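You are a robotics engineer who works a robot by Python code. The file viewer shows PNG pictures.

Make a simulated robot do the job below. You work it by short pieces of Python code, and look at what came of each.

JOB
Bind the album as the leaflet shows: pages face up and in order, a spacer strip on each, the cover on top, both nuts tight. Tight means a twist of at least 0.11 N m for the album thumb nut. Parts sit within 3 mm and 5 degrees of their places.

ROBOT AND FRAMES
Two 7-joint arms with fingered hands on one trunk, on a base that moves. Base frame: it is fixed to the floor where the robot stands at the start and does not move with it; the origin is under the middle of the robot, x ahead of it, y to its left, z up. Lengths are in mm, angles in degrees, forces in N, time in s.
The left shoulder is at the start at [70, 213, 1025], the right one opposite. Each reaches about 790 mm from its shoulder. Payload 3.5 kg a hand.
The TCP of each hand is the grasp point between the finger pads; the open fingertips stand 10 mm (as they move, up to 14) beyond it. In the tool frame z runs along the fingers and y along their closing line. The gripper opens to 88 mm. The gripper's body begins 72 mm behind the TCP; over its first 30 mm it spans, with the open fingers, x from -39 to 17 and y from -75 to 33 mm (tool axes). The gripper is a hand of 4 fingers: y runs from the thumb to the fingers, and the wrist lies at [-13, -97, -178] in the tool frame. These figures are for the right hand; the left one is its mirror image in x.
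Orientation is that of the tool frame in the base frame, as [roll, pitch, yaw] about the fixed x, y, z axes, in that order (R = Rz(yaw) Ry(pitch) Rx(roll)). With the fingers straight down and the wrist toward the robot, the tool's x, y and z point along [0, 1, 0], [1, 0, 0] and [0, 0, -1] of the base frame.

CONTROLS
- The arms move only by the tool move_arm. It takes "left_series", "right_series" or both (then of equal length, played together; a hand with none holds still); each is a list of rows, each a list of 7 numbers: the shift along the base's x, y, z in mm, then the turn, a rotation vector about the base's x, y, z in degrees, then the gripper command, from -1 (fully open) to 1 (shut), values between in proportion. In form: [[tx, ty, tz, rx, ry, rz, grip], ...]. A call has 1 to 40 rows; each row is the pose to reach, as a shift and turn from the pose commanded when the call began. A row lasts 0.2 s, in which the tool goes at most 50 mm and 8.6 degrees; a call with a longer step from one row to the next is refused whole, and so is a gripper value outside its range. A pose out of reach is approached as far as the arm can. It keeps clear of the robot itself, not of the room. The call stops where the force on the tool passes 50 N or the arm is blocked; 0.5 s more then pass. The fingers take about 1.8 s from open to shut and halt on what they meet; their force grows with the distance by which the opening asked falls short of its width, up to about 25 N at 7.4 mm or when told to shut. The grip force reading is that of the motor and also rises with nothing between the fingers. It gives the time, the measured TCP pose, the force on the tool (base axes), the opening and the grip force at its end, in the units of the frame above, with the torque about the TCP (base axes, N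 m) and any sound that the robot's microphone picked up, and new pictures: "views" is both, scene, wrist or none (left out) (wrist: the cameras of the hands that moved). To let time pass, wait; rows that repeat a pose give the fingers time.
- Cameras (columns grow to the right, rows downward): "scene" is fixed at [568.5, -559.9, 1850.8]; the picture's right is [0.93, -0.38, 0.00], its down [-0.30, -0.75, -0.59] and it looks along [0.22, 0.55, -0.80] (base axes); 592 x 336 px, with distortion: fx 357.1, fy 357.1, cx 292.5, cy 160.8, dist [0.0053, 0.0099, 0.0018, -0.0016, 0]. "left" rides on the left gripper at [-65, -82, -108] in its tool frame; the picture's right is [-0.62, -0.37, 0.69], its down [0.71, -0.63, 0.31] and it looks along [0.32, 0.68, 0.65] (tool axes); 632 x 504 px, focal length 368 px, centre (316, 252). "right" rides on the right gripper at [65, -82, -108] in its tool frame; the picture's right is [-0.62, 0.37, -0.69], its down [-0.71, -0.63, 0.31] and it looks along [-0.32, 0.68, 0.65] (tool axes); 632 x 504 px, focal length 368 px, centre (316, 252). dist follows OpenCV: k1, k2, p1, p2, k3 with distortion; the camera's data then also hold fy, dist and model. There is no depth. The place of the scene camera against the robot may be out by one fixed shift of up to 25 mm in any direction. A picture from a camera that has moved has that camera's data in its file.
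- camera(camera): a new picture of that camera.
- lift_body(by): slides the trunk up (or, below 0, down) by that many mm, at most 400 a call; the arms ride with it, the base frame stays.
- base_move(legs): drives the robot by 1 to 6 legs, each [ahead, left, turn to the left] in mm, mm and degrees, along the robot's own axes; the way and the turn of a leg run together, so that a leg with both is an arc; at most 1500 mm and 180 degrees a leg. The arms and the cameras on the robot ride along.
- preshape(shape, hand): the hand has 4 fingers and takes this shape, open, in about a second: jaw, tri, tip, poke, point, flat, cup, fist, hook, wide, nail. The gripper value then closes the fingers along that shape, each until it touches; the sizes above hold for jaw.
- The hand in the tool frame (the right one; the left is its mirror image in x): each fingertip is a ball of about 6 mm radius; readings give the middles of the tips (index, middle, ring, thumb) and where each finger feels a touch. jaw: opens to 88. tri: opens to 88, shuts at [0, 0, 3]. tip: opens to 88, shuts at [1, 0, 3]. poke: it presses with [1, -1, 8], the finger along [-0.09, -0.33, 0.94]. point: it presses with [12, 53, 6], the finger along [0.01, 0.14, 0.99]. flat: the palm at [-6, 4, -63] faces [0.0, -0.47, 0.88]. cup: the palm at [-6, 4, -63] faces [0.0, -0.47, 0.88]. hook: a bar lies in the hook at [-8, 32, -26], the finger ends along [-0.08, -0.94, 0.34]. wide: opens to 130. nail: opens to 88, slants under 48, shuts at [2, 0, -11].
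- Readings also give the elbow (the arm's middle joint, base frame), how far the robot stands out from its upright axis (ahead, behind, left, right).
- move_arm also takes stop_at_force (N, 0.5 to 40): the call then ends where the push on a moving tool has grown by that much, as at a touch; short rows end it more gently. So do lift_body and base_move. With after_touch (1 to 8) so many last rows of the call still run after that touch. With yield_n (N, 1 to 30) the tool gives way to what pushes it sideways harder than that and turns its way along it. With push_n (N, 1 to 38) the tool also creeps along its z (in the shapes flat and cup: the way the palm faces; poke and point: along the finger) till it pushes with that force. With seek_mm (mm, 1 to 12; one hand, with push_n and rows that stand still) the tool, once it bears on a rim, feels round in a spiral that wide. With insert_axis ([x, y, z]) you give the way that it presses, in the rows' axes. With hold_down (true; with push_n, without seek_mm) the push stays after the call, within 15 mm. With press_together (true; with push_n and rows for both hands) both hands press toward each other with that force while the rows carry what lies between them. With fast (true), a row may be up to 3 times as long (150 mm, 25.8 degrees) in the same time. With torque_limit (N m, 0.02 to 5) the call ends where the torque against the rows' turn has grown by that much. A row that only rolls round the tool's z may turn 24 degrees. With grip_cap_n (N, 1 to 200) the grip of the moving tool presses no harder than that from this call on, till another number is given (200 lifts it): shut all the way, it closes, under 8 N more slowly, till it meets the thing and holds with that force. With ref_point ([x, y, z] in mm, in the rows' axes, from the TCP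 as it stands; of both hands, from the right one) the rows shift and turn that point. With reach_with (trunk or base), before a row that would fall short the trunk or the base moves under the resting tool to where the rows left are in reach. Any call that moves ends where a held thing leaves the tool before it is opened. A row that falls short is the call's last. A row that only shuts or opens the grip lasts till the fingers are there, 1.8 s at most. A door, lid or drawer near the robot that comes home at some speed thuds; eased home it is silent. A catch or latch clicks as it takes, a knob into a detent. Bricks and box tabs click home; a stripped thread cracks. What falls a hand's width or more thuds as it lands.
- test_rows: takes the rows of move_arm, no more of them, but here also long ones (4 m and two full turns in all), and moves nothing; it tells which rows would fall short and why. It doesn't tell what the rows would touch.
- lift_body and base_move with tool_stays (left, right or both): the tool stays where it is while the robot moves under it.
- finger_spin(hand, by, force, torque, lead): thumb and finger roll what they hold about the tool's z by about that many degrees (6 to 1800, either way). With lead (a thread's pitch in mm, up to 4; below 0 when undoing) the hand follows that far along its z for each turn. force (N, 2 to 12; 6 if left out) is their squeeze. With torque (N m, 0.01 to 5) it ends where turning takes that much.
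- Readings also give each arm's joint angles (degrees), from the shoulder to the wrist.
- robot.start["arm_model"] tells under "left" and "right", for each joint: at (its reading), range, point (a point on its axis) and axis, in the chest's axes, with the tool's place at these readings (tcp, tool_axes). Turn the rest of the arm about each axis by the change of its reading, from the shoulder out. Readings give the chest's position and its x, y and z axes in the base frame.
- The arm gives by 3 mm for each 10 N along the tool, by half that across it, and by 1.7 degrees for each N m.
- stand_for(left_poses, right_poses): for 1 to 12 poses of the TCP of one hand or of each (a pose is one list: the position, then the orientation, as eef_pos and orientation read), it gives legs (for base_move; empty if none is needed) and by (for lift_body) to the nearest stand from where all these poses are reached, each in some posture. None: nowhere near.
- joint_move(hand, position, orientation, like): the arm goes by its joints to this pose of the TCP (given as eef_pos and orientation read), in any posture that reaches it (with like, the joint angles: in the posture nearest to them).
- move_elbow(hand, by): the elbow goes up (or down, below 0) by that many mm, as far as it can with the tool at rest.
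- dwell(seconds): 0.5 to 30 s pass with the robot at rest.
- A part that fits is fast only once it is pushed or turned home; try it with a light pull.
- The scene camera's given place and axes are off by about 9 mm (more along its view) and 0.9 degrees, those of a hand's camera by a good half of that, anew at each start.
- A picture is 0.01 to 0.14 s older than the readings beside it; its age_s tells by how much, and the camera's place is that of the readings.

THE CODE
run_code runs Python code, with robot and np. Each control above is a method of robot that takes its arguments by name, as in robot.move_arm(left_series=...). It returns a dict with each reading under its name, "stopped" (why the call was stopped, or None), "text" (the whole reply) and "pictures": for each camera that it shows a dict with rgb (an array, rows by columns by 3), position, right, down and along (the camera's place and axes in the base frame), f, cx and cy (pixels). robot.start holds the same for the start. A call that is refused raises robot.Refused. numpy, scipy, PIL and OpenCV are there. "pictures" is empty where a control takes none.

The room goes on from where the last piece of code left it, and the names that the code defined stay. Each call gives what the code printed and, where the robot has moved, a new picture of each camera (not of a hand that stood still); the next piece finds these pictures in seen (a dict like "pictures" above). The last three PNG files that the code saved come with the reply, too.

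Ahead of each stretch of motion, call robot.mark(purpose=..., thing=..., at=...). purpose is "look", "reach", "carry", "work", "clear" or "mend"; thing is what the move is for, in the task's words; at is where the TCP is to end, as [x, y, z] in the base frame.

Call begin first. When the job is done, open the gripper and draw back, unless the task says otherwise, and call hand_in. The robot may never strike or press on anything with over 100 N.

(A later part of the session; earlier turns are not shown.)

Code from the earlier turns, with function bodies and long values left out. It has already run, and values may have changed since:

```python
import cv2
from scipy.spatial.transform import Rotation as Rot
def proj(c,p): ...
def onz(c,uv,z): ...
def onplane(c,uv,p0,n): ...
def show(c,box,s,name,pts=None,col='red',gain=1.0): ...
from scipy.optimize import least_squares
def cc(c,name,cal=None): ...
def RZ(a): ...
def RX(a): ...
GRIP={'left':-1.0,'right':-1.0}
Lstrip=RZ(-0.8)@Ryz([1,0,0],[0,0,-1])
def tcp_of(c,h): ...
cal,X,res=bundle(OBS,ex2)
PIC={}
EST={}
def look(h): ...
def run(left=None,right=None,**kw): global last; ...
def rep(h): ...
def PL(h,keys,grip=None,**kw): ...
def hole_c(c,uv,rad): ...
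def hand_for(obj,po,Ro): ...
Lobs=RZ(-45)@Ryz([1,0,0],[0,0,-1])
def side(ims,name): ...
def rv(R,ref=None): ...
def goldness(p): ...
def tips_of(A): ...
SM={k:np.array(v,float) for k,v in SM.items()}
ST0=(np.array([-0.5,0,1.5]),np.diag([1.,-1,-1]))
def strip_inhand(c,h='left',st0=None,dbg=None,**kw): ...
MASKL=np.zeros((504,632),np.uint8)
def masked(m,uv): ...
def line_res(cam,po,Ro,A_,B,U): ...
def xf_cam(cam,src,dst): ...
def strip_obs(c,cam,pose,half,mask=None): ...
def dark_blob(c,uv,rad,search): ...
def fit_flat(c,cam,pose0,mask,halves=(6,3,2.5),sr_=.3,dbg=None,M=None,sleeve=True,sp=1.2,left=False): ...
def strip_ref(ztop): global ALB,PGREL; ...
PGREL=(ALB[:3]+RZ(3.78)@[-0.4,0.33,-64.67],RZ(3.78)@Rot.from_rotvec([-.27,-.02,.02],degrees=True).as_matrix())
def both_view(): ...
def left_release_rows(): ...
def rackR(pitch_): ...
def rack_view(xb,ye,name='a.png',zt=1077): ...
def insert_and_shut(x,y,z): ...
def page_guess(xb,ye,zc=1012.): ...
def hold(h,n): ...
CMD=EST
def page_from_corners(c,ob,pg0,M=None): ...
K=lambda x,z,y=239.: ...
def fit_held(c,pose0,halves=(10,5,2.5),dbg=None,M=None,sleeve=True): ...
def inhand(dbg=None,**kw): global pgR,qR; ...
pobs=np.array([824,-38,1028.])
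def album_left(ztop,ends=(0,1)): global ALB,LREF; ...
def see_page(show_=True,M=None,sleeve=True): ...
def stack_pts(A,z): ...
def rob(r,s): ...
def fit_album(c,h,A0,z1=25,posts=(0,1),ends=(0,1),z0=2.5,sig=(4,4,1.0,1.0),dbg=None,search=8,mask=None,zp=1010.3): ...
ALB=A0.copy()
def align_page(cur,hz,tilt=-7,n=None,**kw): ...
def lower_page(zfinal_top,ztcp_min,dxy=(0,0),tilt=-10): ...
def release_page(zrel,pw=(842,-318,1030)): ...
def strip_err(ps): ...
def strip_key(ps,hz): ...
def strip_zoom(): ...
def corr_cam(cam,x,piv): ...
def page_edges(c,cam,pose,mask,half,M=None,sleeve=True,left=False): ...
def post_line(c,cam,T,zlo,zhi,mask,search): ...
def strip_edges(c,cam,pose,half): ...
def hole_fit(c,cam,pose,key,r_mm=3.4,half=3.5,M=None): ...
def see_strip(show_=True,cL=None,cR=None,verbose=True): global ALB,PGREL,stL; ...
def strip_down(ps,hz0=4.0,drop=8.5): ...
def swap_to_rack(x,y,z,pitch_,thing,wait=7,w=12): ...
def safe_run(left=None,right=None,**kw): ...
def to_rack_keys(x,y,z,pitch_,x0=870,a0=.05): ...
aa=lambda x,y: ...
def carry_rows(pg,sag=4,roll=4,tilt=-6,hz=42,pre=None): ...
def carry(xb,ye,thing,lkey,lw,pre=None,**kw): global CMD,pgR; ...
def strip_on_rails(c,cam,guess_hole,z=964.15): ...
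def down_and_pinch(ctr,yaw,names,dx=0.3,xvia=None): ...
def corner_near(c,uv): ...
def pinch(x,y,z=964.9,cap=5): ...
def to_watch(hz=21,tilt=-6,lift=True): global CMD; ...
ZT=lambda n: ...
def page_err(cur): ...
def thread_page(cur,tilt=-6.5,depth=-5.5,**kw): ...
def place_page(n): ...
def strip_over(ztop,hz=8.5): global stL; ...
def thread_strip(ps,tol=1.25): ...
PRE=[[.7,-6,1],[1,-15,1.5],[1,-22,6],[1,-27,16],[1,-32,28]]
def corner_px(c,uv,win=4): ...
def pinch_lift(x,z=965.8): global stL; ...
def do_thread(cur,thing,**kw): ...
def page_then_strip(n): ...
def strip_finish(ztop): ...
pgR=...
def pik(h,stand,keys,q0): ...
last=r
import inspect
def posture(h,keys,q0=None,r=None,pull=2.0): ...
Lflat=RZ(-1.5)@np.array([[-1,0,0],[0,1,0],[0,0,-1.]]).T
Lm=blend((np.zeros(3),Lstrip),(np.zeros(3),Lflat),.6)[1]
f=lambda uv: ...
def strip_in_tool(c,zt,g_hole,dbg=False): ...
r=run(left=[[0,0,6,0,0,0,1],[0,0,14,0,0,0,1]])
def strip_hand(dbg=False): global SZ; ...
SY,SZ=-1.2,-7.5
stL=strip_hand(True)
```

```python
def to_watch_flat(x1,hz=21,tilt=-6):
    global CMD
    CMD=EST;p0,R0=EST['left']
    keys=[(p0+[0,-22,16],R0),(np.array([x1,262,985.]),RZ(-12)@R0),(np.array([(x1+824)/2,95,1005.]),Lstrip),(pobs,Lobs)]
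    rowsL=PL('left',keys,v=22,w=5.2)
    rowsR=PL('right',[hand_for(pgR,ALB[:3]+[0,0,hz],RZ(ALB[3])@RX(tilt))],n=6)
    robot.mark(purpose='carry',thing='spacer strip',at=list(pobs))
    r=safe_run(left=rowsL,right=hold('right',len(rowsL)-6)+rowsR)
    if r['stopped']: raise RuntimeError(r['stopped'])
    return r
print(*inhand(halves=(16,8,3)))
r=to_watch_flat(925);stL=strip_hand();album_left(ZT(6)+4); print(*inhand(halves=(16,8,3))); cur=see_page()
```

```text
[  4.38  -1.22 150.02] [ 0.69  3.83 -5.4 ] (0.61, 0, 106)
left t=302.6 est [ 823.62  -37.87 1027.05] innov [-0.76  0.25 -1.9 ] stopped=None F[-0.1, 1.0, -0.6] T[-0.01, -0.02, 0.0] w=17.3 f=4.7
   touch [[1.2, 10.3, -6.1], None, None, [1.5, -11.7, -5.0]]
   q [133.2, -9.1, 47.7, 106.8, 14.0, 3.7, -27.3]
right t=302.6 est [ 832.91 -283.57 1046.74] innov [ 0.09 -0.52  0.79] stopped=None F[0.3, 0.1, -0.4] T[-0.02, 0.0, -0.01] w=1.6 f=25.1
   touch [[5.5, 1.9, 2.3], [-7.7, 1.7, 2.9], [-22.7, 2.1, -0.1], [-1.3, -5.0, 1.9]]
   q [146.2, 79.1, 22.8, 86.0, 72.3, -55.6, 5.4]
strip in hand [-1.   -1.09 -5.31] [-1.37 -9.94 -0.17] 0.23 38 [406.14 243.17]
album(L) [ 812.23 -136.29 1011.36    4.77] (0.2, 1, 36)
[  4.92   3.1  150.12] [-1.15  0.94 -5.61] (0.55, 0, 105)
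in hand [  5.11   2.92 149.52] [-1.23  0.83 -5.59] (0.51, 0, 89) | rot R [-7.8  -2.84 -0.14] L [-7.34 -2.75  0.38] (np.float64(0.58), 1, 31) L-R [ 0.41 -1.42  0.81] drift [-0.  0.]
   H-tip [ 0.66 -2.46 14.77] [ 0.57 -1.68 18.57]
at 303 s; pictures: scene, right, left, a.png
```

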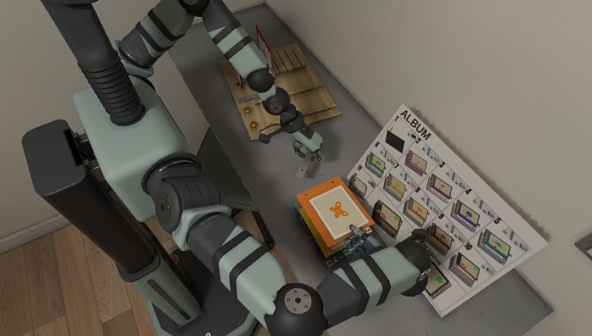

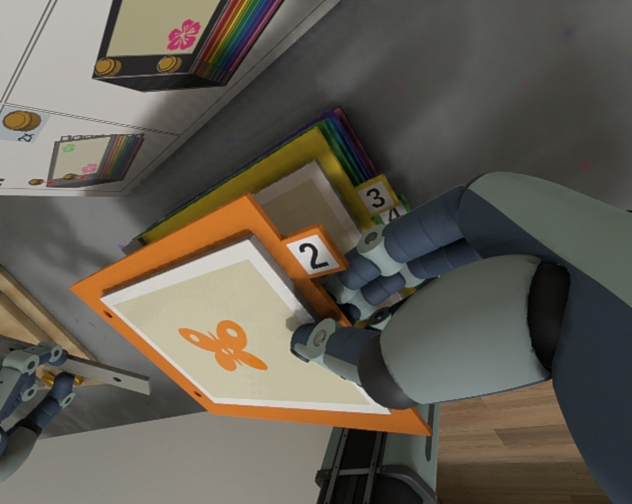

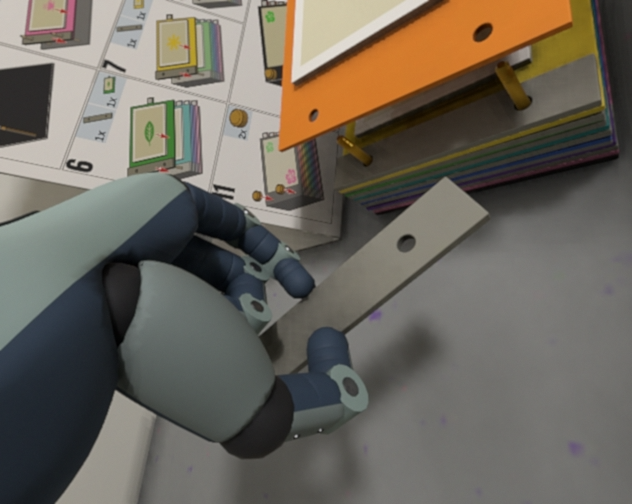

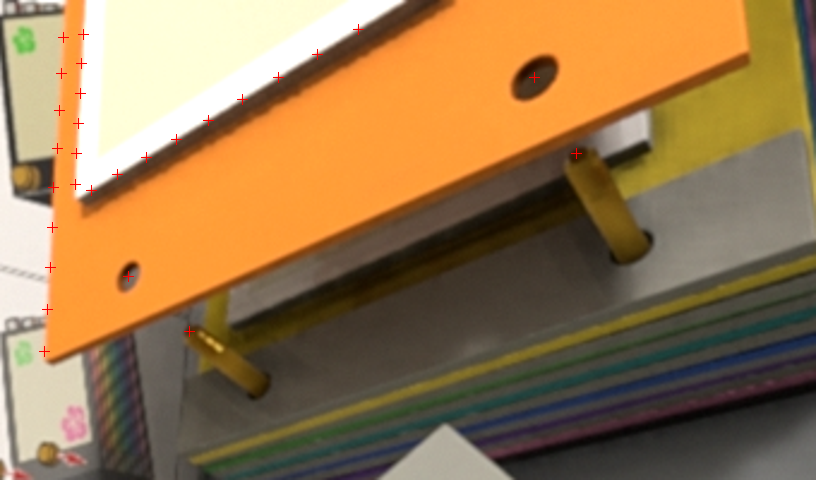

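```python
cL=look('left');cR=look('right')
side([show(cL,(260,250,380,380),5,None,gain=1.8),show(cR,(0,320,160,440),5,None,gain=1.6)],'a.png')
camR=cc(cR,'right');p,R=tcp_of(cL,'left');po,Ro=p+R@stL[0],R@stL[1]
show(cR,(0,320,160,440),6,'b.png',proj(camR,np.array([po+Ro@v for v in SM.values()])),gain=1.6)
print(last['left_fingertips'])
```

```text
[[-1.5, 13.6, -10.1], [6.8, -1.8, -48.5], [21.2, -4.3, -54.3], [-2.2, -16.4, -10.6]]
at 303 s; pictures: a.png, b.png
```

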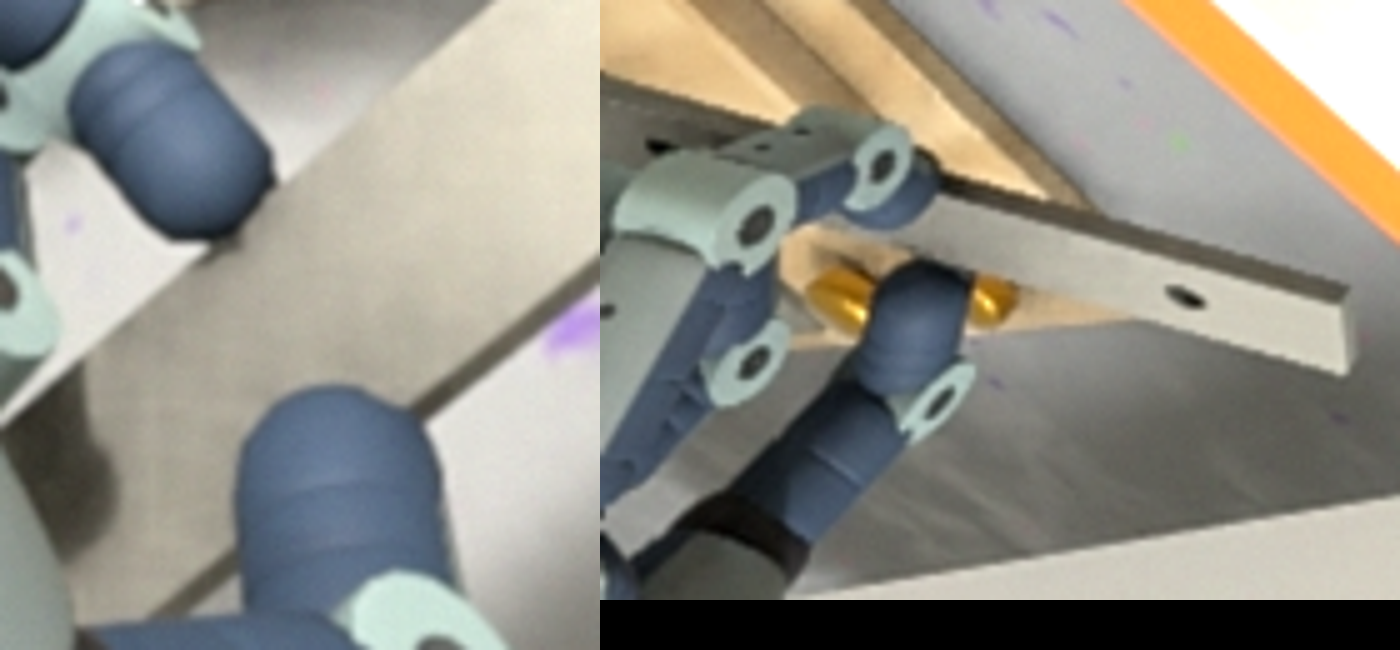

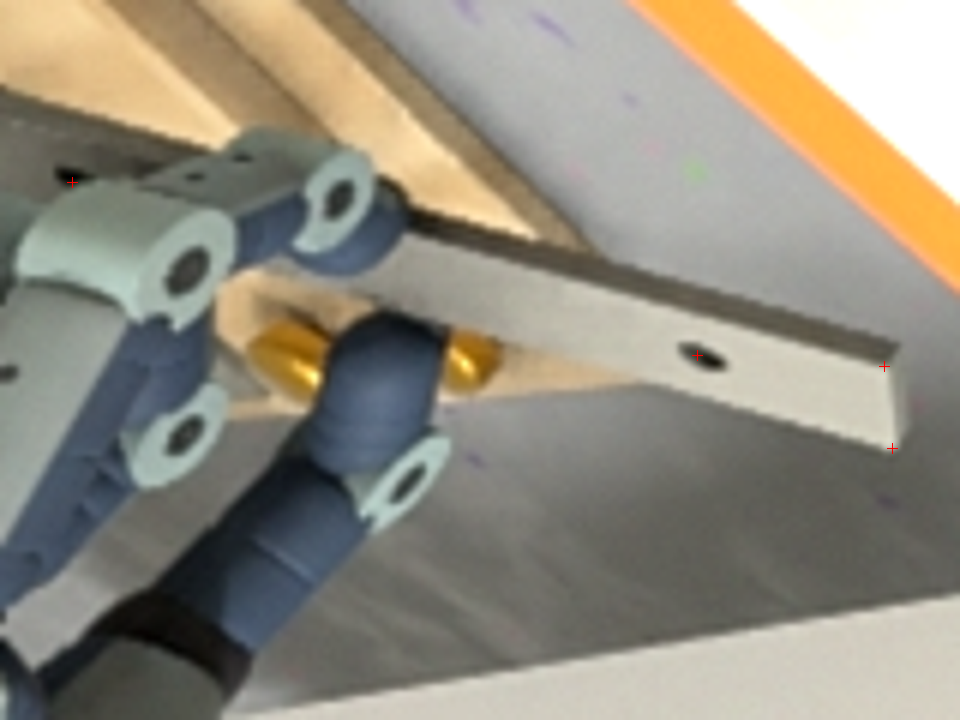

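```python
import linecache
def redefine(fn,pairs):
    s=inspect.getsource(fn)
    for a,b in pairs:
        assert a in s,a
        s=s.replace(a,b)
    name='<redef%d>'%len(linecache.cache);linecache.cache[name]=(len(s),None,s.splitlines(True),name);exec(compile(s,name,'exec'),globals())
SY,SZ=-1.1,-6.2
redefine(see_strip,[("(si[0]-[stL[0][0],-.4,2.2])/[4,.9,.9],(rv(si[1],ST0[1])-[2,0,-.5])/[2.5,4,3]","(si[0]-[stL[0][0],SY,SZ])/[4,.9,1.2],(rv(si[1],ST0[1])-[-1,rv(stL[1],ST0[1])[1],0])/[2.5,6,3]"),
  ("for a in (-17,20) for b,z in ((-26,10),(24,10),(45,-30),(40,-80))","for a in (-12,20) for b,z in ((-46,-14),(-12,-4),(12,-4),(45,-14),(50,-40),(40,-80))")])
redefine(strip_hand,[("(rv(R.T@Rr_,ST0[1]))/[2.5,4,4]","(rv(R.T@Rr_,ST0[1])-[-1,rv(stL[1],ST0[1])[1],0])/[2.5,8,4]")])
MASKL_tri=MASKL.copy();m=MASKL.copy()
cv2.fillPoly(m,[np.array([(300,320),(345,318),(375,385),(368,420),(335,445),(270,465),(220,455),(220,380),(270,370)],np.int32),np.array([(200,190),(260,212),(305,250),(320,290),(300,303),(275,300),(270,335),(230,330),(180,260)],np.int32)],1);MASKL=m
cur=do_thread(cur,'orange page 2');stL=strip_hand()
```

```text
right t=303.7 est [ 832.04 -282.04 1033.11] innov [-0.96 -1.29  0.47] stopped=None F[0.8, 0.4, -0.8] T[-0.04, -0.03, -0.01] w=1.6 f=25.2
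   touch [[5.4, 3.7, 3.4], [-8.2, 1.7, 3.0], [-23.3, 1.4, 0.2], [-1.0, -4.7, 2.4]]
   q [141.3, 77.3, 22.6, 84.9, 68.3, -58.3, 6.7]
in hand [  3.3    3.83 149.33] [-1.66  2.47 -4.96] (0.42, 0, 87) | rot R [-7.15  1.13  0.66] L [-6.78  0.93  1.29] (np.float64(0.42), 2, 36) L-R [1.22 0.   1.63] drift [ 0.22 -0.13]
   H-tip [-3.19 -1.67  5.92] [-3.22  0.04  4.53]
right t=304.8 est [ 832.4  -281.69 1032.39] innov [-0.08 -2.23 -0.76] stopped=None F[-0.6, 0.6, -1.5] T[-0.02, -0.05, -0.01] w=1.6 f=25.1
   touch [[4.6, 3.3, 3.5], [-8.5, 1.4, 3.2], [-23.9, 0.8, 0.2], [-0.9, -5.1, 2.2]]
   q [142.0, 79.0, 23.0, 85.6, 68.1, -56.9, 7.6]
in hand [  3.28   3.94 149.28] [-1.71  2.42 -4.95] (0.54, 0, 89) | rot R [-7.07  0.55 -0.35] L [-6.33  0.23  0.43] (np.float64(0.3), 3, 37) L-R [0.71 0.33 0.81] drift [0.13 0.02]
   H-tip [ 0.31 -0.72  3.54] [ 0.31 -0.15  3.19]
right t=305.9 est [ 831.75 -281.45 1023.23] innov [ 0.38 -0.81 -0.31] stopped=None F[0.0, 0.4, -1.8] T[-0.05, 0.03, 0.01] w=1.5 f=25.1
   touch [[4.7, 3.3, 3.5], [-8.7, 1.6, 3.4], [-23.4, 0.6, -0.5], [0.5, -5.0, 2.0]]
   q [141.1, 80.2, 23.1, 86.2, 66.2, -55.8, 8.3]
[  3.15   3.52 149.49] [-1.45  3.19 -4.98] (0.46, 0, 90)
strip in hand [-1.28 -1.64 -6.13] [ -1.59 -11.35   0.7 ] 0.24 36 [406.21 242.97]
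at 306 s; pictures: scene, right, a.png
```

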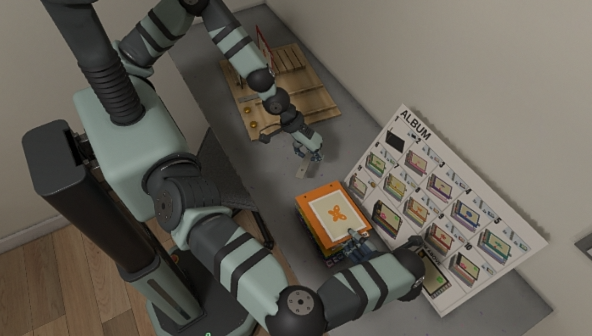

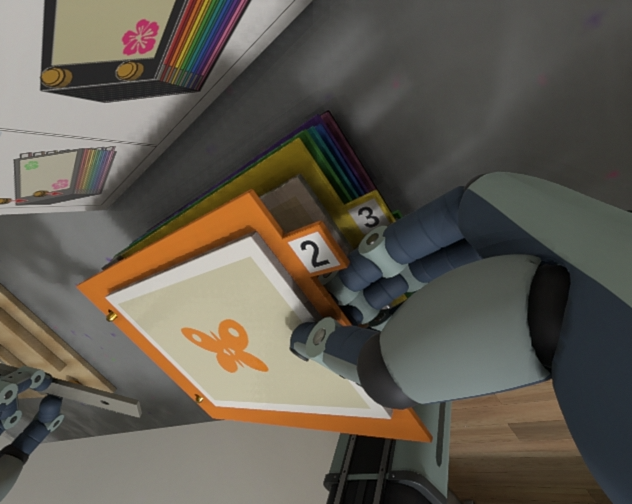

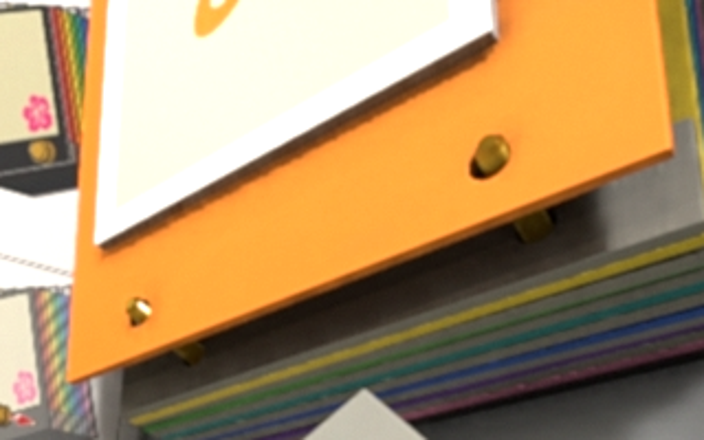

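```python
place_page(7)
assert abs(PGREL[0][2]-ALB[2]+1010.3-ZT(7))<1.5
ps=strip_over(ZT(7))
```

```text
right t=307.1 est [ 833.45 -280.18 1015.16] innov [-1.23 -0.86  0.64] stopped=None F[-0.7, 0.3, 0.0] T[0.01, 0.01, 0.02] w=1.6 f=25.0
   touch [[4.9, 3.2, 3.6], [-8.8, 2.2, 2.3], [-23.2, 0.9, -0.3], [0.1, -5.1, 2.0]]
   q [140.4, 79.1, 23.2, 87.2, 64.9, -53.4, 9.0]
right t=310.2 est [ 842.11 -318.02 1044.11] innov [ 0.44 -0.09  0.02] stopped=None F[0.7, -0.9, -0.5] T[0.01, 0.0, 0.01] w=11.7 f=0.0
   q [143.2, 79.3, 20.5, 76.6, 72.1, -63.2, 4.5]
album [ 811.97 -134.73 1009.4     4.94] (0.22, 1, 25) page [  0.32   0.4  -23.08] [-0.37 -0.2   0.04] (0.44, 0, 64)
strip in hand [-1.74 -1.77 -5.65] [ -3.04 -10.77   1.96] 0.33 37 [406.08 240.48]
album(L) [ 812.3  -136.08 1011.98    4.98] (0.43, 0, 33)
left t=312.6 est [ 812.36 -136.74 1015.66] innov [-1.31  1.36 -0.66] stopped=None F[0.6, 0.3, -0.1] T[0.02, -0.03, 0.0] w=16.2 f=5.1
   touch [[1.4, 9.1, -5.6], None, None, [0.8, -11.4, -5.3]]
   q [116.2, -21.6, 47.7, 68.9, 0.1, -40.2, -56.4]
Lcorr [ 0.39  0.48  0.24  0.   -0.07  0.26] album moved [-0.04  0.11 -0.  ] | in hand [-1.37 -1.02 -4.35] [ -1.94 -15.19   0.2 ]
   res {'pgL': (19, 0.3), 'pgR': (44, 0.32), 'st': (35, 0.14), 'pR0': (5, 0.11), 'pR1': (8, 0.1), 'hL': [0.1, 0.4], 'hRH1': [0.0, -0.0], 'hRH2': [-0.2, -0.1]}
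   H-tip [-0.26  1.31  7.57] [-0.55 -1.46 13.8 ] roll 1.6
at 313 s; pictures: scene, right, left, a.png
```

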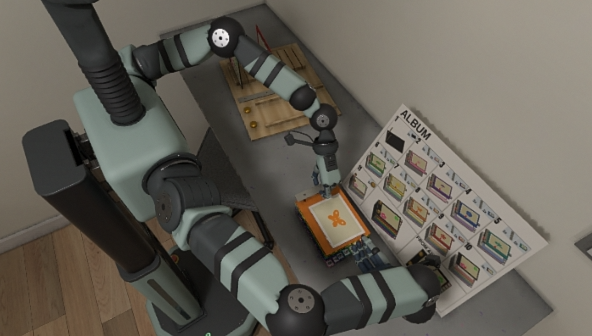

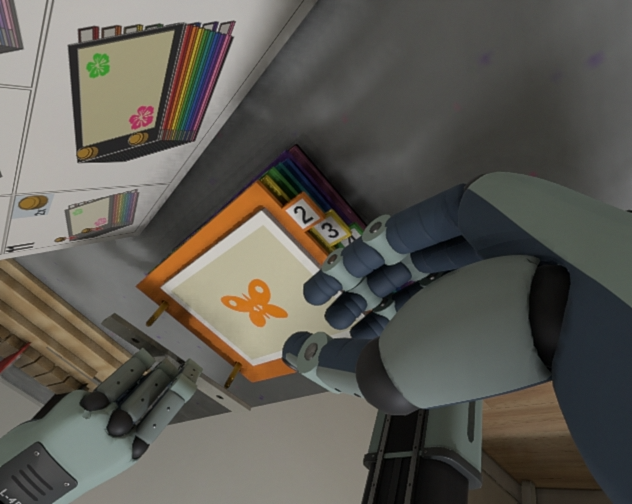

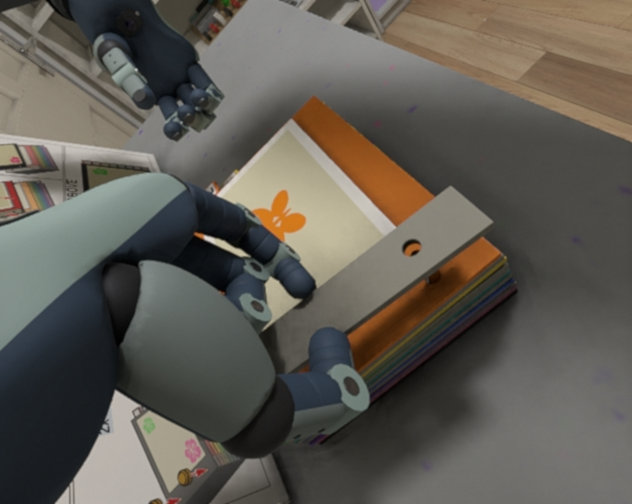

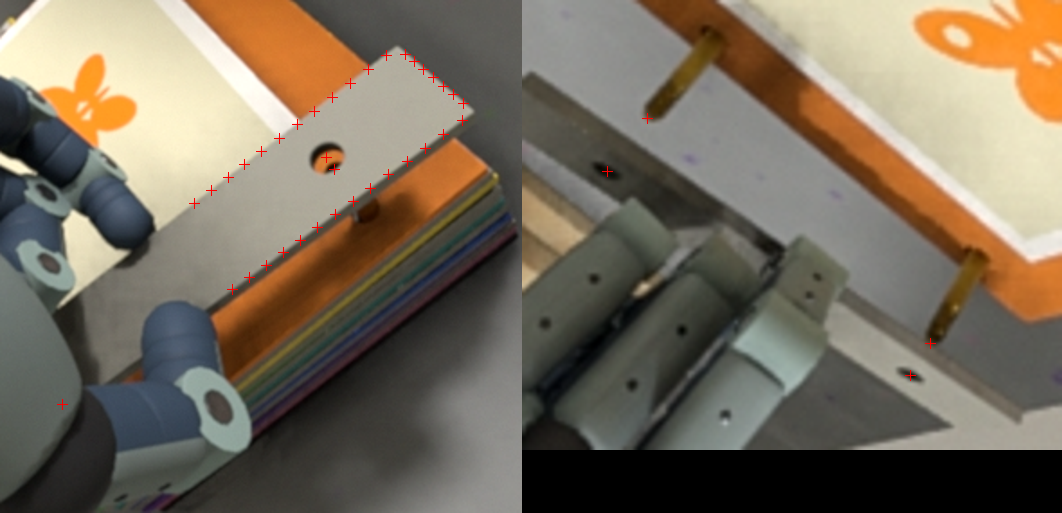

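```python
SZ=-4.3
ps,r=thread_strip(ps)
```

```text
left t=313.5 est [ 812.27 -135.4  1010.44] innov [ 1.05 -0.49  0.51] stopped=None F[0.5, 0.4, -0.4] T[-0.01, -0.04, -0.01] w=16.2 f=5.0
   touch [[1.2, 9.4, -5.8], None, None, [1.1, -12.4, -4.0]]
   q [112.8, -21.7, 47.8, 65.1, 0.5, -43.9, -54.5]
Lcorr [ 0.03  1.08 -0.97  0.03 -0.03  0.23] album moved [-0.01  0.04 -0.03] | in hand [-1.36 -1.06 -4.32] [ -1.74 -15.33   0.2 ]
   res {'pgL': (20, 0.21), 'pgR': (45, 0.32), 'st': (35, 0.13), 'pR0': (8, 0.13), 'pR1': (8, 0.09), 'hL': [0.1, 0.4], 'hRH1': [0.1, -0.0], 'hRH2': [-0.3, -0.1]}
   H-tip [1.14 0.19 5.34] [ 1.14 -0.05  5.82] roll 2.0
left t=314.9 est [ 811.92 -135.53 1000.42] innov [-2.23 -1.99  1.15] stopped=None F[0.1, -0.1, 0.2] T[0.01, -0.02, 0.05] w=16.2 f=5.2
   touch [[0.9, 9.7, -5.2], None, None, [0.4, -11.2, -4.8]]
   q [111.4, -22.0, 47.2, 64.6, 0.4, -43.6, -54.5]
at 315 s; pictures: scene, left, a.png
```

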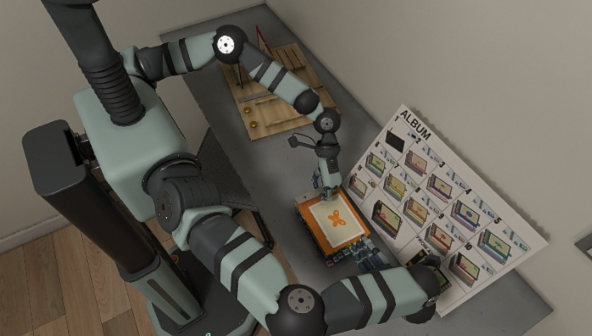

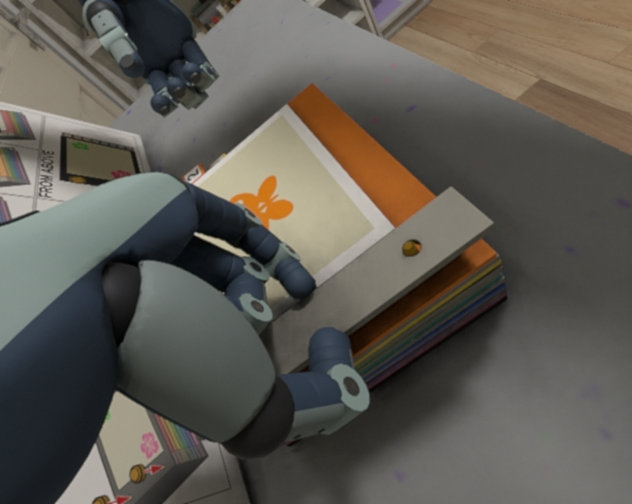

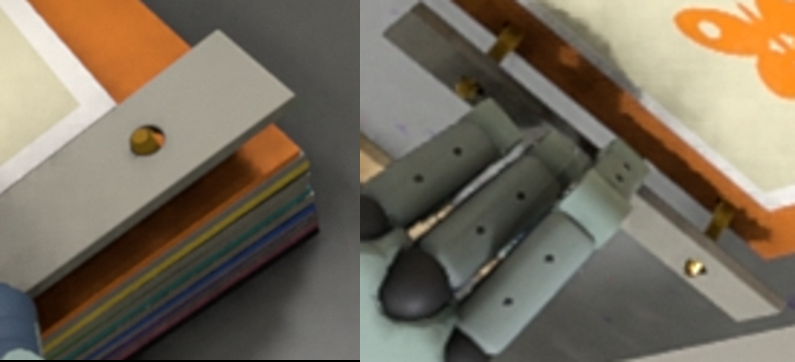

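```python
r=strip_finish(ZT(7)-9)
assert not r['stopped']
r=swap_to_rack(870.3,358,1022,7.5,'red page 1',w=16)
rack_view(873.5,383)
Rr8=PIC['right'];Lr8=look('left')
```

```text
left t=316.0 est [ 811.7  -135.64  991.34] innov [-2.29 -1.08  2.45] stopped=None F[0.4, -0.9, -0.6] T[0.02, 0.0, -0.03] w=16.2 f=4.7
   touch [[1.3, 9.8, -5.3], None, None, [1.9, -12.0, -5.3]]
   q [110.4, -22.4, 46.6, 64.3, 0.2, -43.0, -54.9]
left t=323.2 est [ 789.47  343.97 1215.03] innov [-1.06 -2.06  0.06] stopped=None F[0.5, -0.5, 0.4] T[-0.05, 0.02, 0.02] w=25.4 f=0.1
   q [160.6, 53.9, 50.1, 118.5, 64.4, -15.2, -38.0]
right t=323.2 est [ 869.6   356.91 1022.33] innov [-1.39 -2.18  0.67] stopped=None F[0.9, -0.5, 0.8] T[0.01, 0.02, 0.0] w=14.4 f=0.1
   q [81.2, -5.3, 55.1, 77.2, -28.3, 43.5, -1.0]
at 323 s; pictures: scene, right, left, a.png
```

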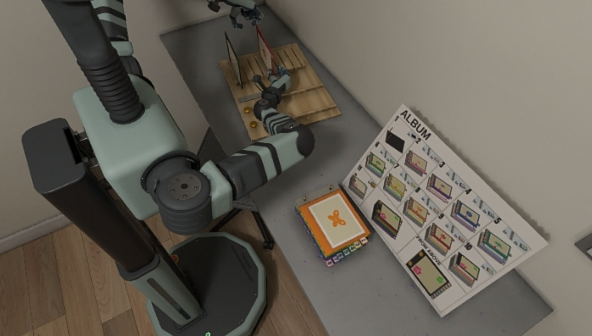

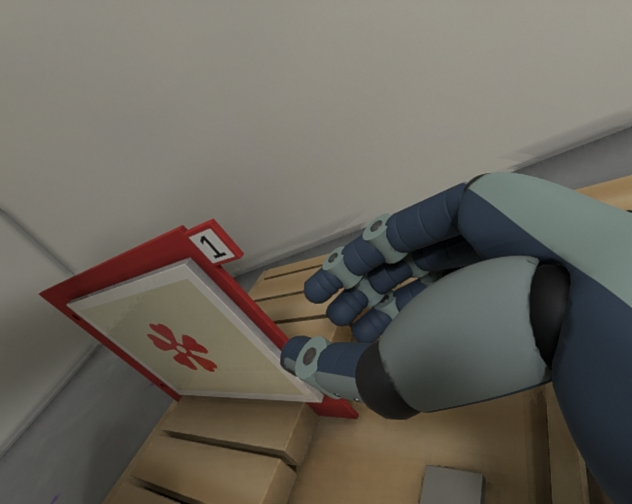

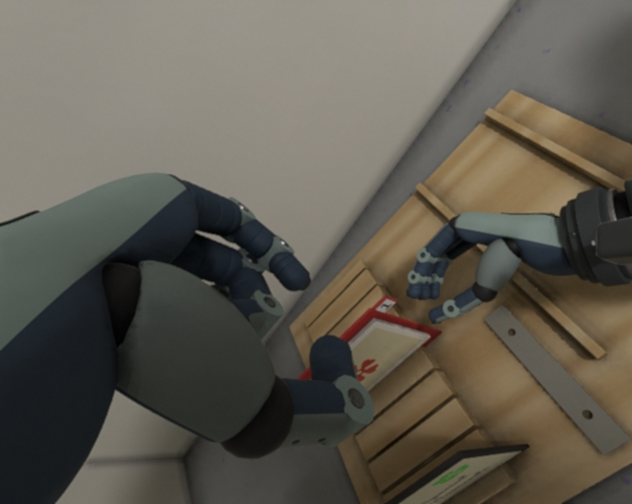

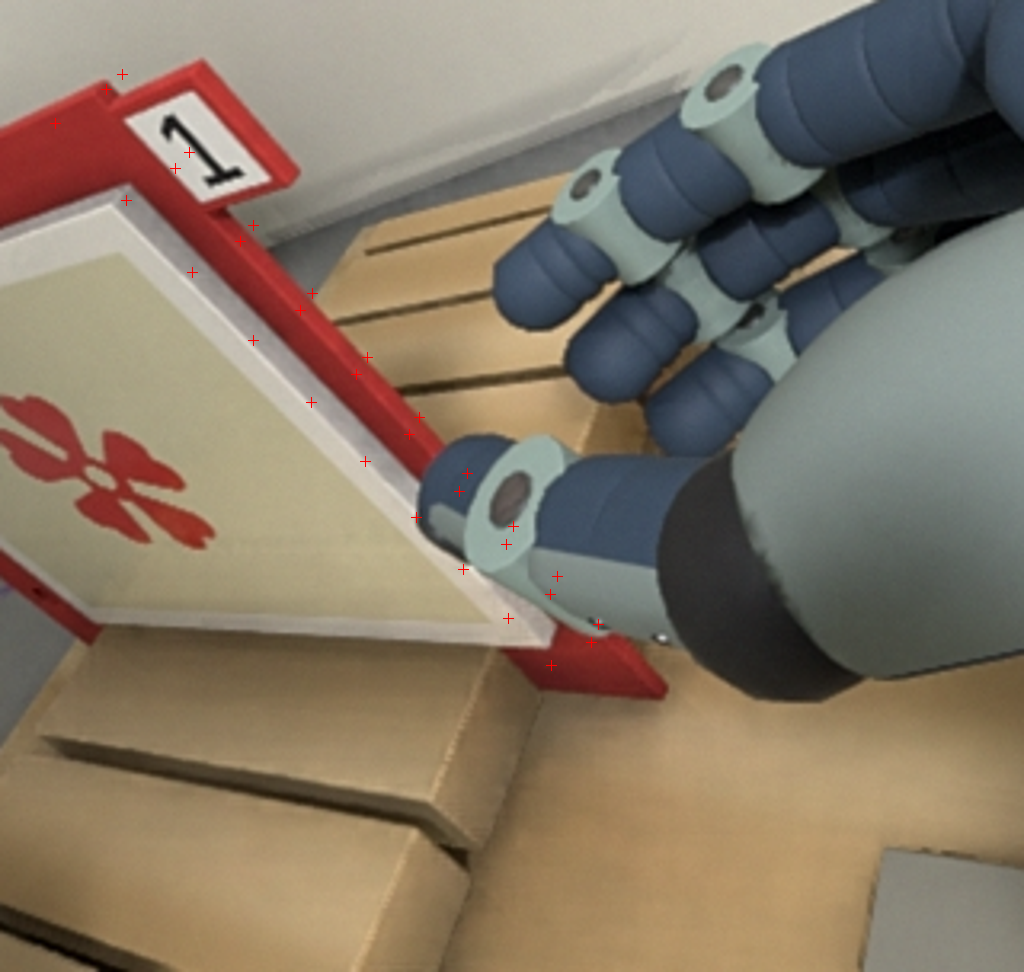

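```python
p,R=tcp_of(Rr8,'right');print(p,EST['right'][0]);EST['right']=(p,EST['right'][1])
r=insert_and_shut(869.9,394.8,1022)
cam=cc(Lr8,'left')
for uv in [(512,332),(588,414)]:
    h=hole_c(Lr8,uv,8);print(h,onz(cam,h,952.35))
print('rail end',onz(cam,(598,358),960.15),onz(cam,(606,352),960.15))
print('cover corner',onz(cam,(529,446),949),[onz(cam,uv,1077) for uv in [(462,450)]])
show(Lr8,(380,280,632,504),4,'a.png',gain=1.4)
```

```text
[ 869.34  355.32 1022.65] [ 869.6   356.91 1022.33]
right t=325.2 est [ 870.18  395.42 1021.64] innov [ 1.11  2.49 -1.45] stopped=None F[-0.3, 0.7, -0.3] T[0.01, 0.0, -0.01] w=14.4 f=0.1
   q [78.2, -12.5, 57.8, 65.1, -22.7, 39.6, 2.1]
right t=326.3 est [ 870.29  395.59 1021.56] innov [ 1.17  1.66 -0.75] stopped=None F[2.0, -0.8, 0.0] T[0.01, -0.05, -0.02] w=0.4 f=24.8
   touch [[5.3, 2.1, 4.7], [-10.3, 1.8, 4.2], [-23.8, 1.7, 0.9], [-0.3, -4.8, 2.8]]
[[4.9, 4.9, 3.6], [-8.8, 5.4, 3.7], [-22.7, 6.5, -0.1], [0.2, -8.7, 2.7]]
[511.88 332.32] [829.14 329.42 952.35]
[587.72 414.67] [749.24 331.43 952.35]
rail end [773.07 295.43 960.15] [773.12 288.31 960.15]
cover corner [754.49 383.64 949.  ] [array([ 755.79,  382.74, 1077.  ])]
at 326 s; pictures: scene, right, a.png
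```

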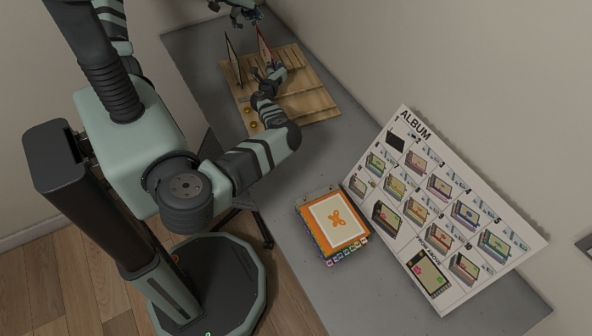

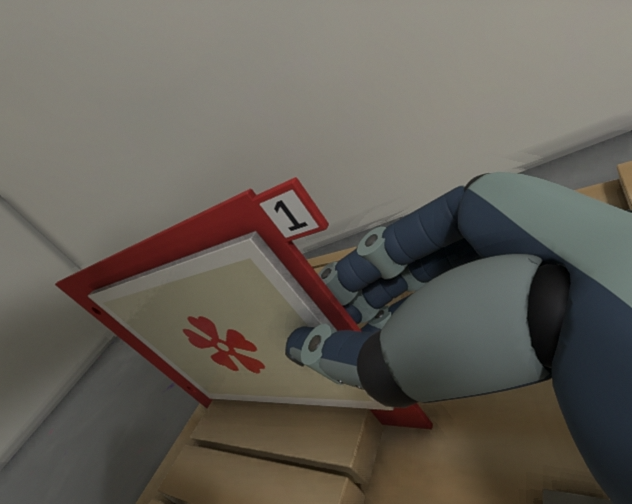

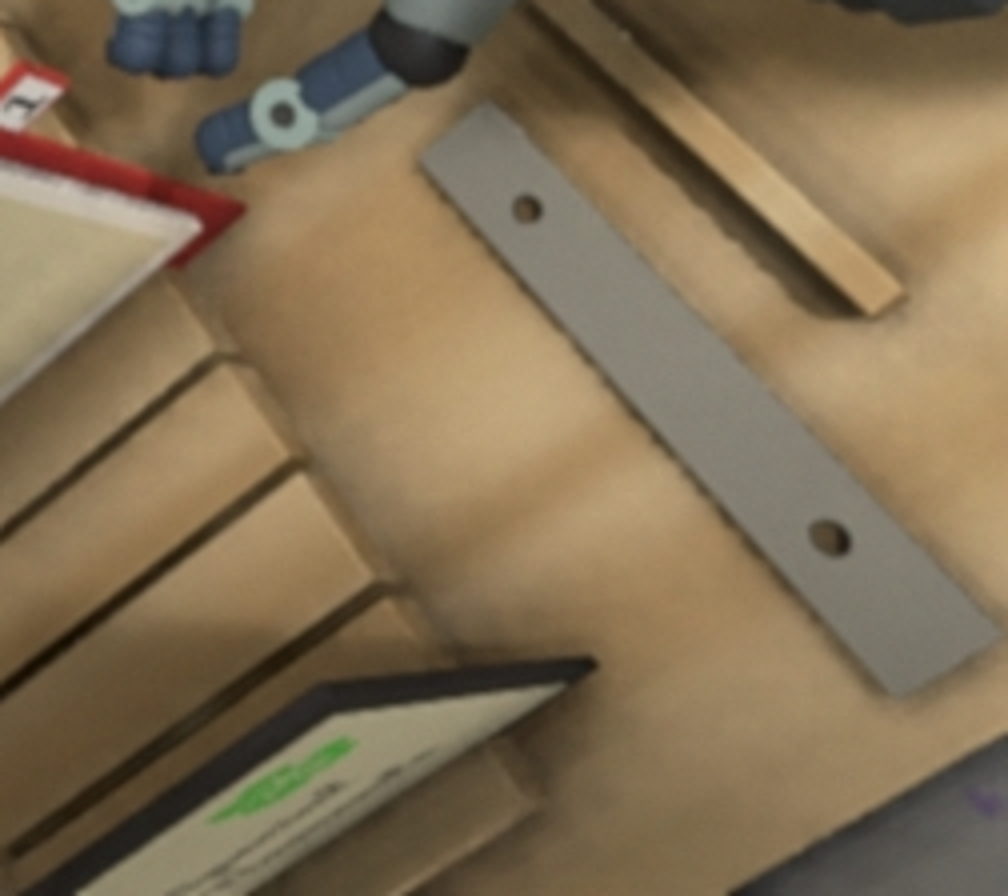

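```python
r=carry(872.8,383,'red page 1',[(np.array([803,315,1150.]),Lm),(np.array([797,316,1050.]),Lflat),(np.array([787.6,332,958.]),Lflat)],4,pre=PRE)
print(r['left_fingertips'])
print(*inhand(halves=(16,8,3)))
c=PIC['left'];cam=cc(c,'left');p,R=tcp_of(c,'left')
o=strip_in_tool(c,EST['left'][0][2]-952.35,proj(cam,X['f1b']),True)
```

```text
left t=333.8 est [788.55 331.68 959.29] innov [ 1.89 -0.64  2.57] stopped=None F[0.2, -0.3, -0.4] T[-0.01, -0.02, 0.0] w=5.5 f=0.0
   q [123.3, 3.1, 30.1, 110.2, 65.2, -9.4, 76.4]
right t=333.8 est [ 832.9  -278.33 1066.61] innov [-2.07  1.29  0.81] stopped=None F[0.1, -0.9, -0.6] T[-0.06, 0.0, 0.02] w=0.1 f=24.9
   touch [[4.9, 3.0, 3.9], [-8.2, 1.1, 3.2], [-22.8, 1.1, 0.7], [-1.5, -5.0, 3.2]]
   q [144.9, 76.5, 22.6, 84.2, 72.5, -62.3, 2.3]
[[-4.1, 9.4, -10.1], [7.5, -2.3, -39.0], [21.9, -5.8, -45.7], [-0.7, -9.2, -11.8]]
[  6.4    7.06 145.91] [-3.15  0.51 -5.51] (0.5, 0, 87)
strip in tool [1.87 0.03 7.57] [ 0.37 -0.34  0.69] 0.4 28
at 334 s; pictures: scene, right, left, a.png
```

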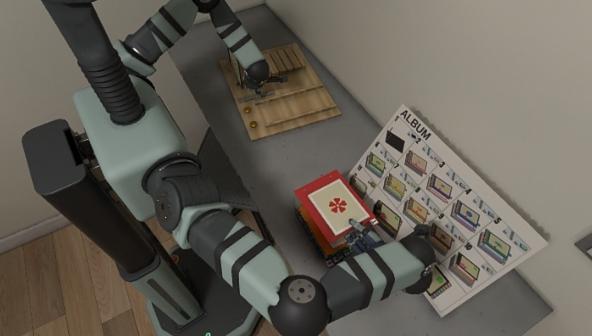

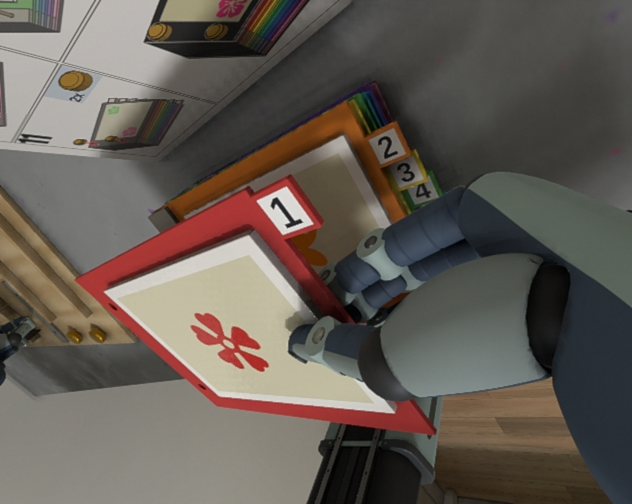

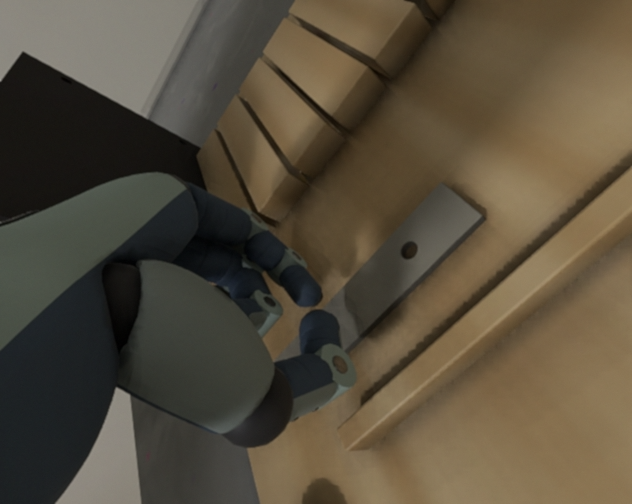

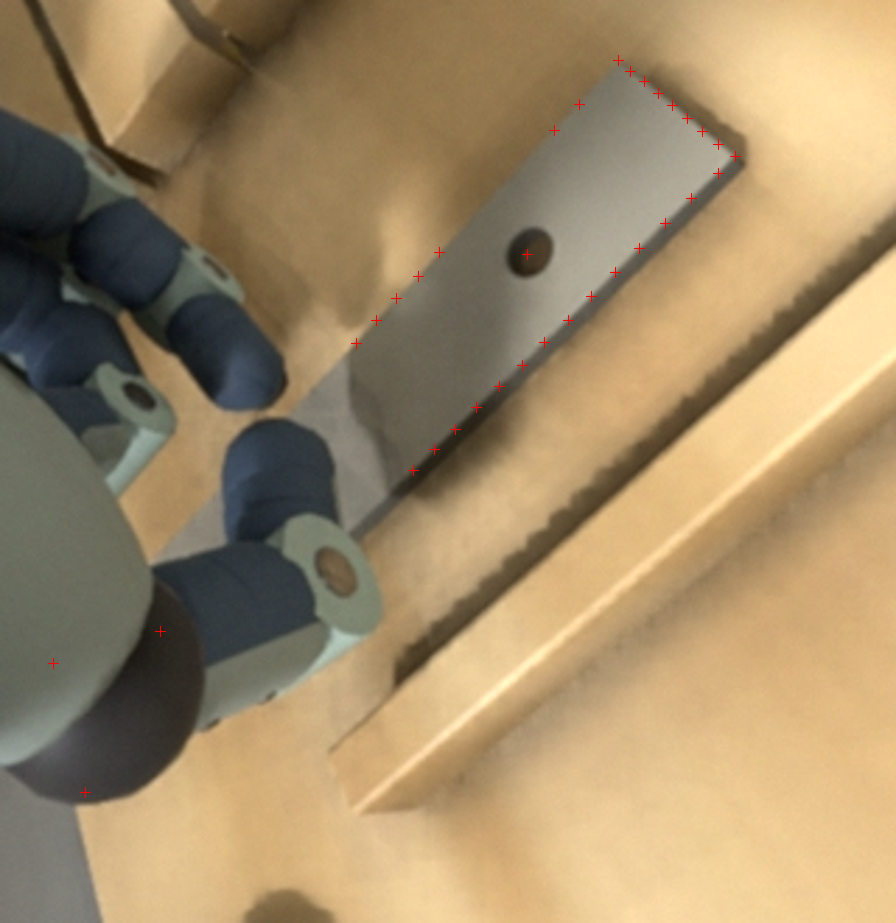

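```python
EST['left']=(np.array([791.0,331.8,959.9]),EST['left'][1]);g=GRIP['left']
robot.mark(purpose='work',thing='spacer strip',at=[801.5,347,947])
r=run(left=[[-2.5,0,-6,0,0,0,g],[-3.5,0,-10,0,0,0,g]]);rep('left')
r=run(left=[[0,0,0,0,0,0,g]]*3+[[2.5,2.7,0,0,0,0,g],[7,7.5,0,0,0,0,g],[11.5,12.3,0,0,0,0,g],[14,15,0,0,0,0,g]],push_n=2.2);rep('left');print(r['left_fingertips'])
c=PIC['left'];cam=cc(c,'left');p,R=tcp_of(c,'left')
o=strip_in_tool(c,-4.2,proj(cam,p+R@[-42,0,-4.2]),True)
```

```text
left t=334.6 est [787.32 331.78 949.66] innov [-1.8  -0.24 -2.43] stopped=None F[0.2, -0.4, -0.7] T[0.0, 0.01, 0.0] w=5.5 f=0.1
left t=336.5 est [798.54 346.18 946.06] innov [-2.78 -0.6  -3.6 ] stopped=None F[-1.3, 0.9, 1.5] T[-0.05, 0.02, 0.0] w=4.4 f=0.0
   touch [None, None, None, [0.4, -5.9, -6.1]]
[[-3.3, 8.5, -10.7], [6.9, -3.1, -39.3], [20.2, -5.6, -47.2], [-1.7, -7.8, -11.7]]
Traceback (most recent call last):
  File "code158", line 6, in <module>
    o=strip_in_tool(c,-4.2,proj(cam,p+R@[-42,0,-4.2]),True)
  File "code143", line 10, in strip_in_tool
    s_=least_squares(f,np.zeros(6));po=po+s_.x[:3];Ro=Rot.from_rotvec(np.radians(s_.x[3:])).as_matrix()@Ro
  File "code143", line 9, in f
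    return np.r_[rob(line_res(cam,pp_,Rr_,*eS),s)/.7,rob(proj(cam,pp_+Rr_@SM['H1'])-hL,s)/.3 if hL is not None else [],rv(R.T@Rr_,ST0[1])/[.4,.4,5],((R.T@(pp_-p))[2]-zt)/.4]
                     ~~~~~~~~^^^^^^^^^^^^^^^^^
TypeError: line_res() missing 3 required positional arguments: 'A_', 'B', and 'U'
at 336 s; pictures: scene, left
```

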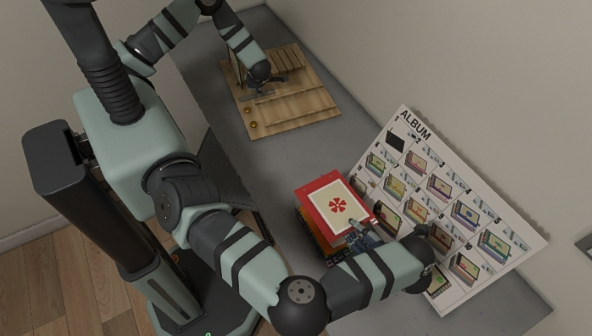

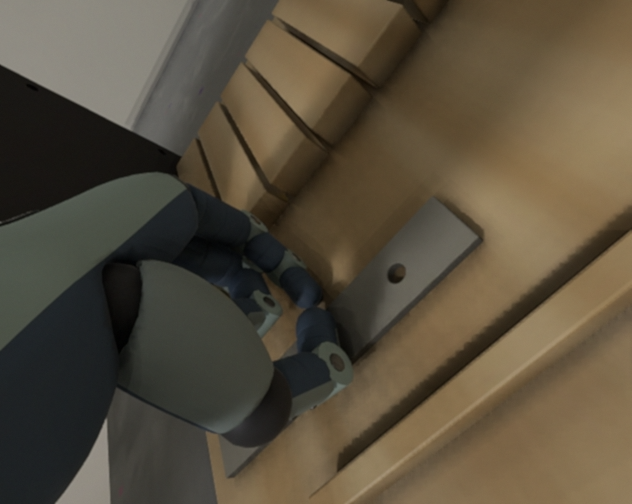

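```python
o=strip_in_tool(c,-5.5,(396,272),True)
print([R.T@(onplane(cam,uv,p+R@[0,0,o[0][2]-7.8],R[:,2])-p) for uv in [(311,496),(400,425),(520,325)]])
```

```text
strip in tool [  7.13 -10.92  -5.4 ] [ 0.03 -0.49 -0.61] 0.46 30
[array([ 23.7 , -49.88, -13.2 ]), array([-12.38, -49.95, -13.2 ]), array([-50.4 , -49.34, -13.2 ])]
at 336 s; pictures: a.png
```

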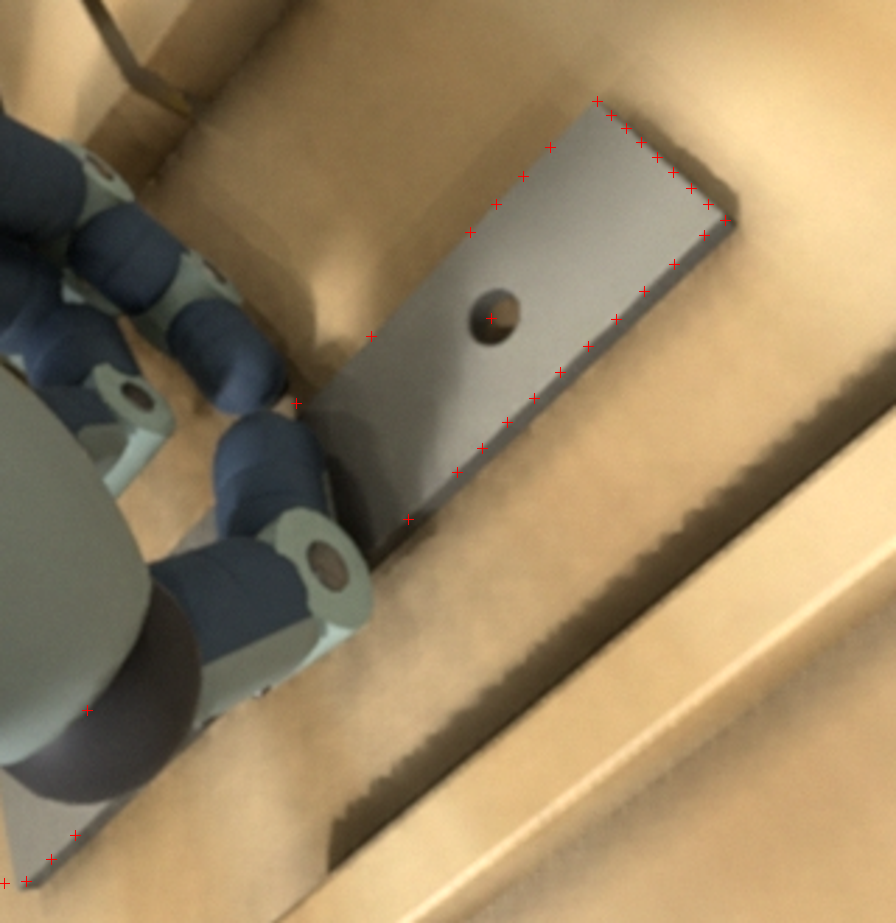

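```python
robot.mark(purpose='work',thing='spacer strip',at=[805,357.5,946])
r=run(left=[[1.5,2.5,0,0,0,0,g],[3.5,6,0,0,0,0,g],[5.5,9.5,0,0,0,0,g],[6.5,11.3,0,0,0,0,g]],push_n=2.5);rep('left');print(r['left_fingertips'])
c=PIC['left'];cam=cc(c,'left');p,R=tcp_of(c,'left')
o=strip_in_tool(c,-5.4,(398,274),True)
```

```text
left t=337.7 est [806.43 357.76 947.28] innov [1.39 0.29 1.23] stopped=None F[-1.1, -0.9, 3.2] T[-0.02, 0.01, 0.02] w=4.9 f=0.1
   touch [None, None, None, [-1.7, -10.4, -3.2]]
[[-3.3, 8.5, -10.7], [6.9, -3.1, -39.3], [20.2, -5.6, -47.2], [-1.6, -10.5, -11.3]]
strip in tool [ 8.95 -8.25 -5.06] [0.09 0.24 0.65] 0.28 9
at 338 s; pictures: scene, left, a.png
```

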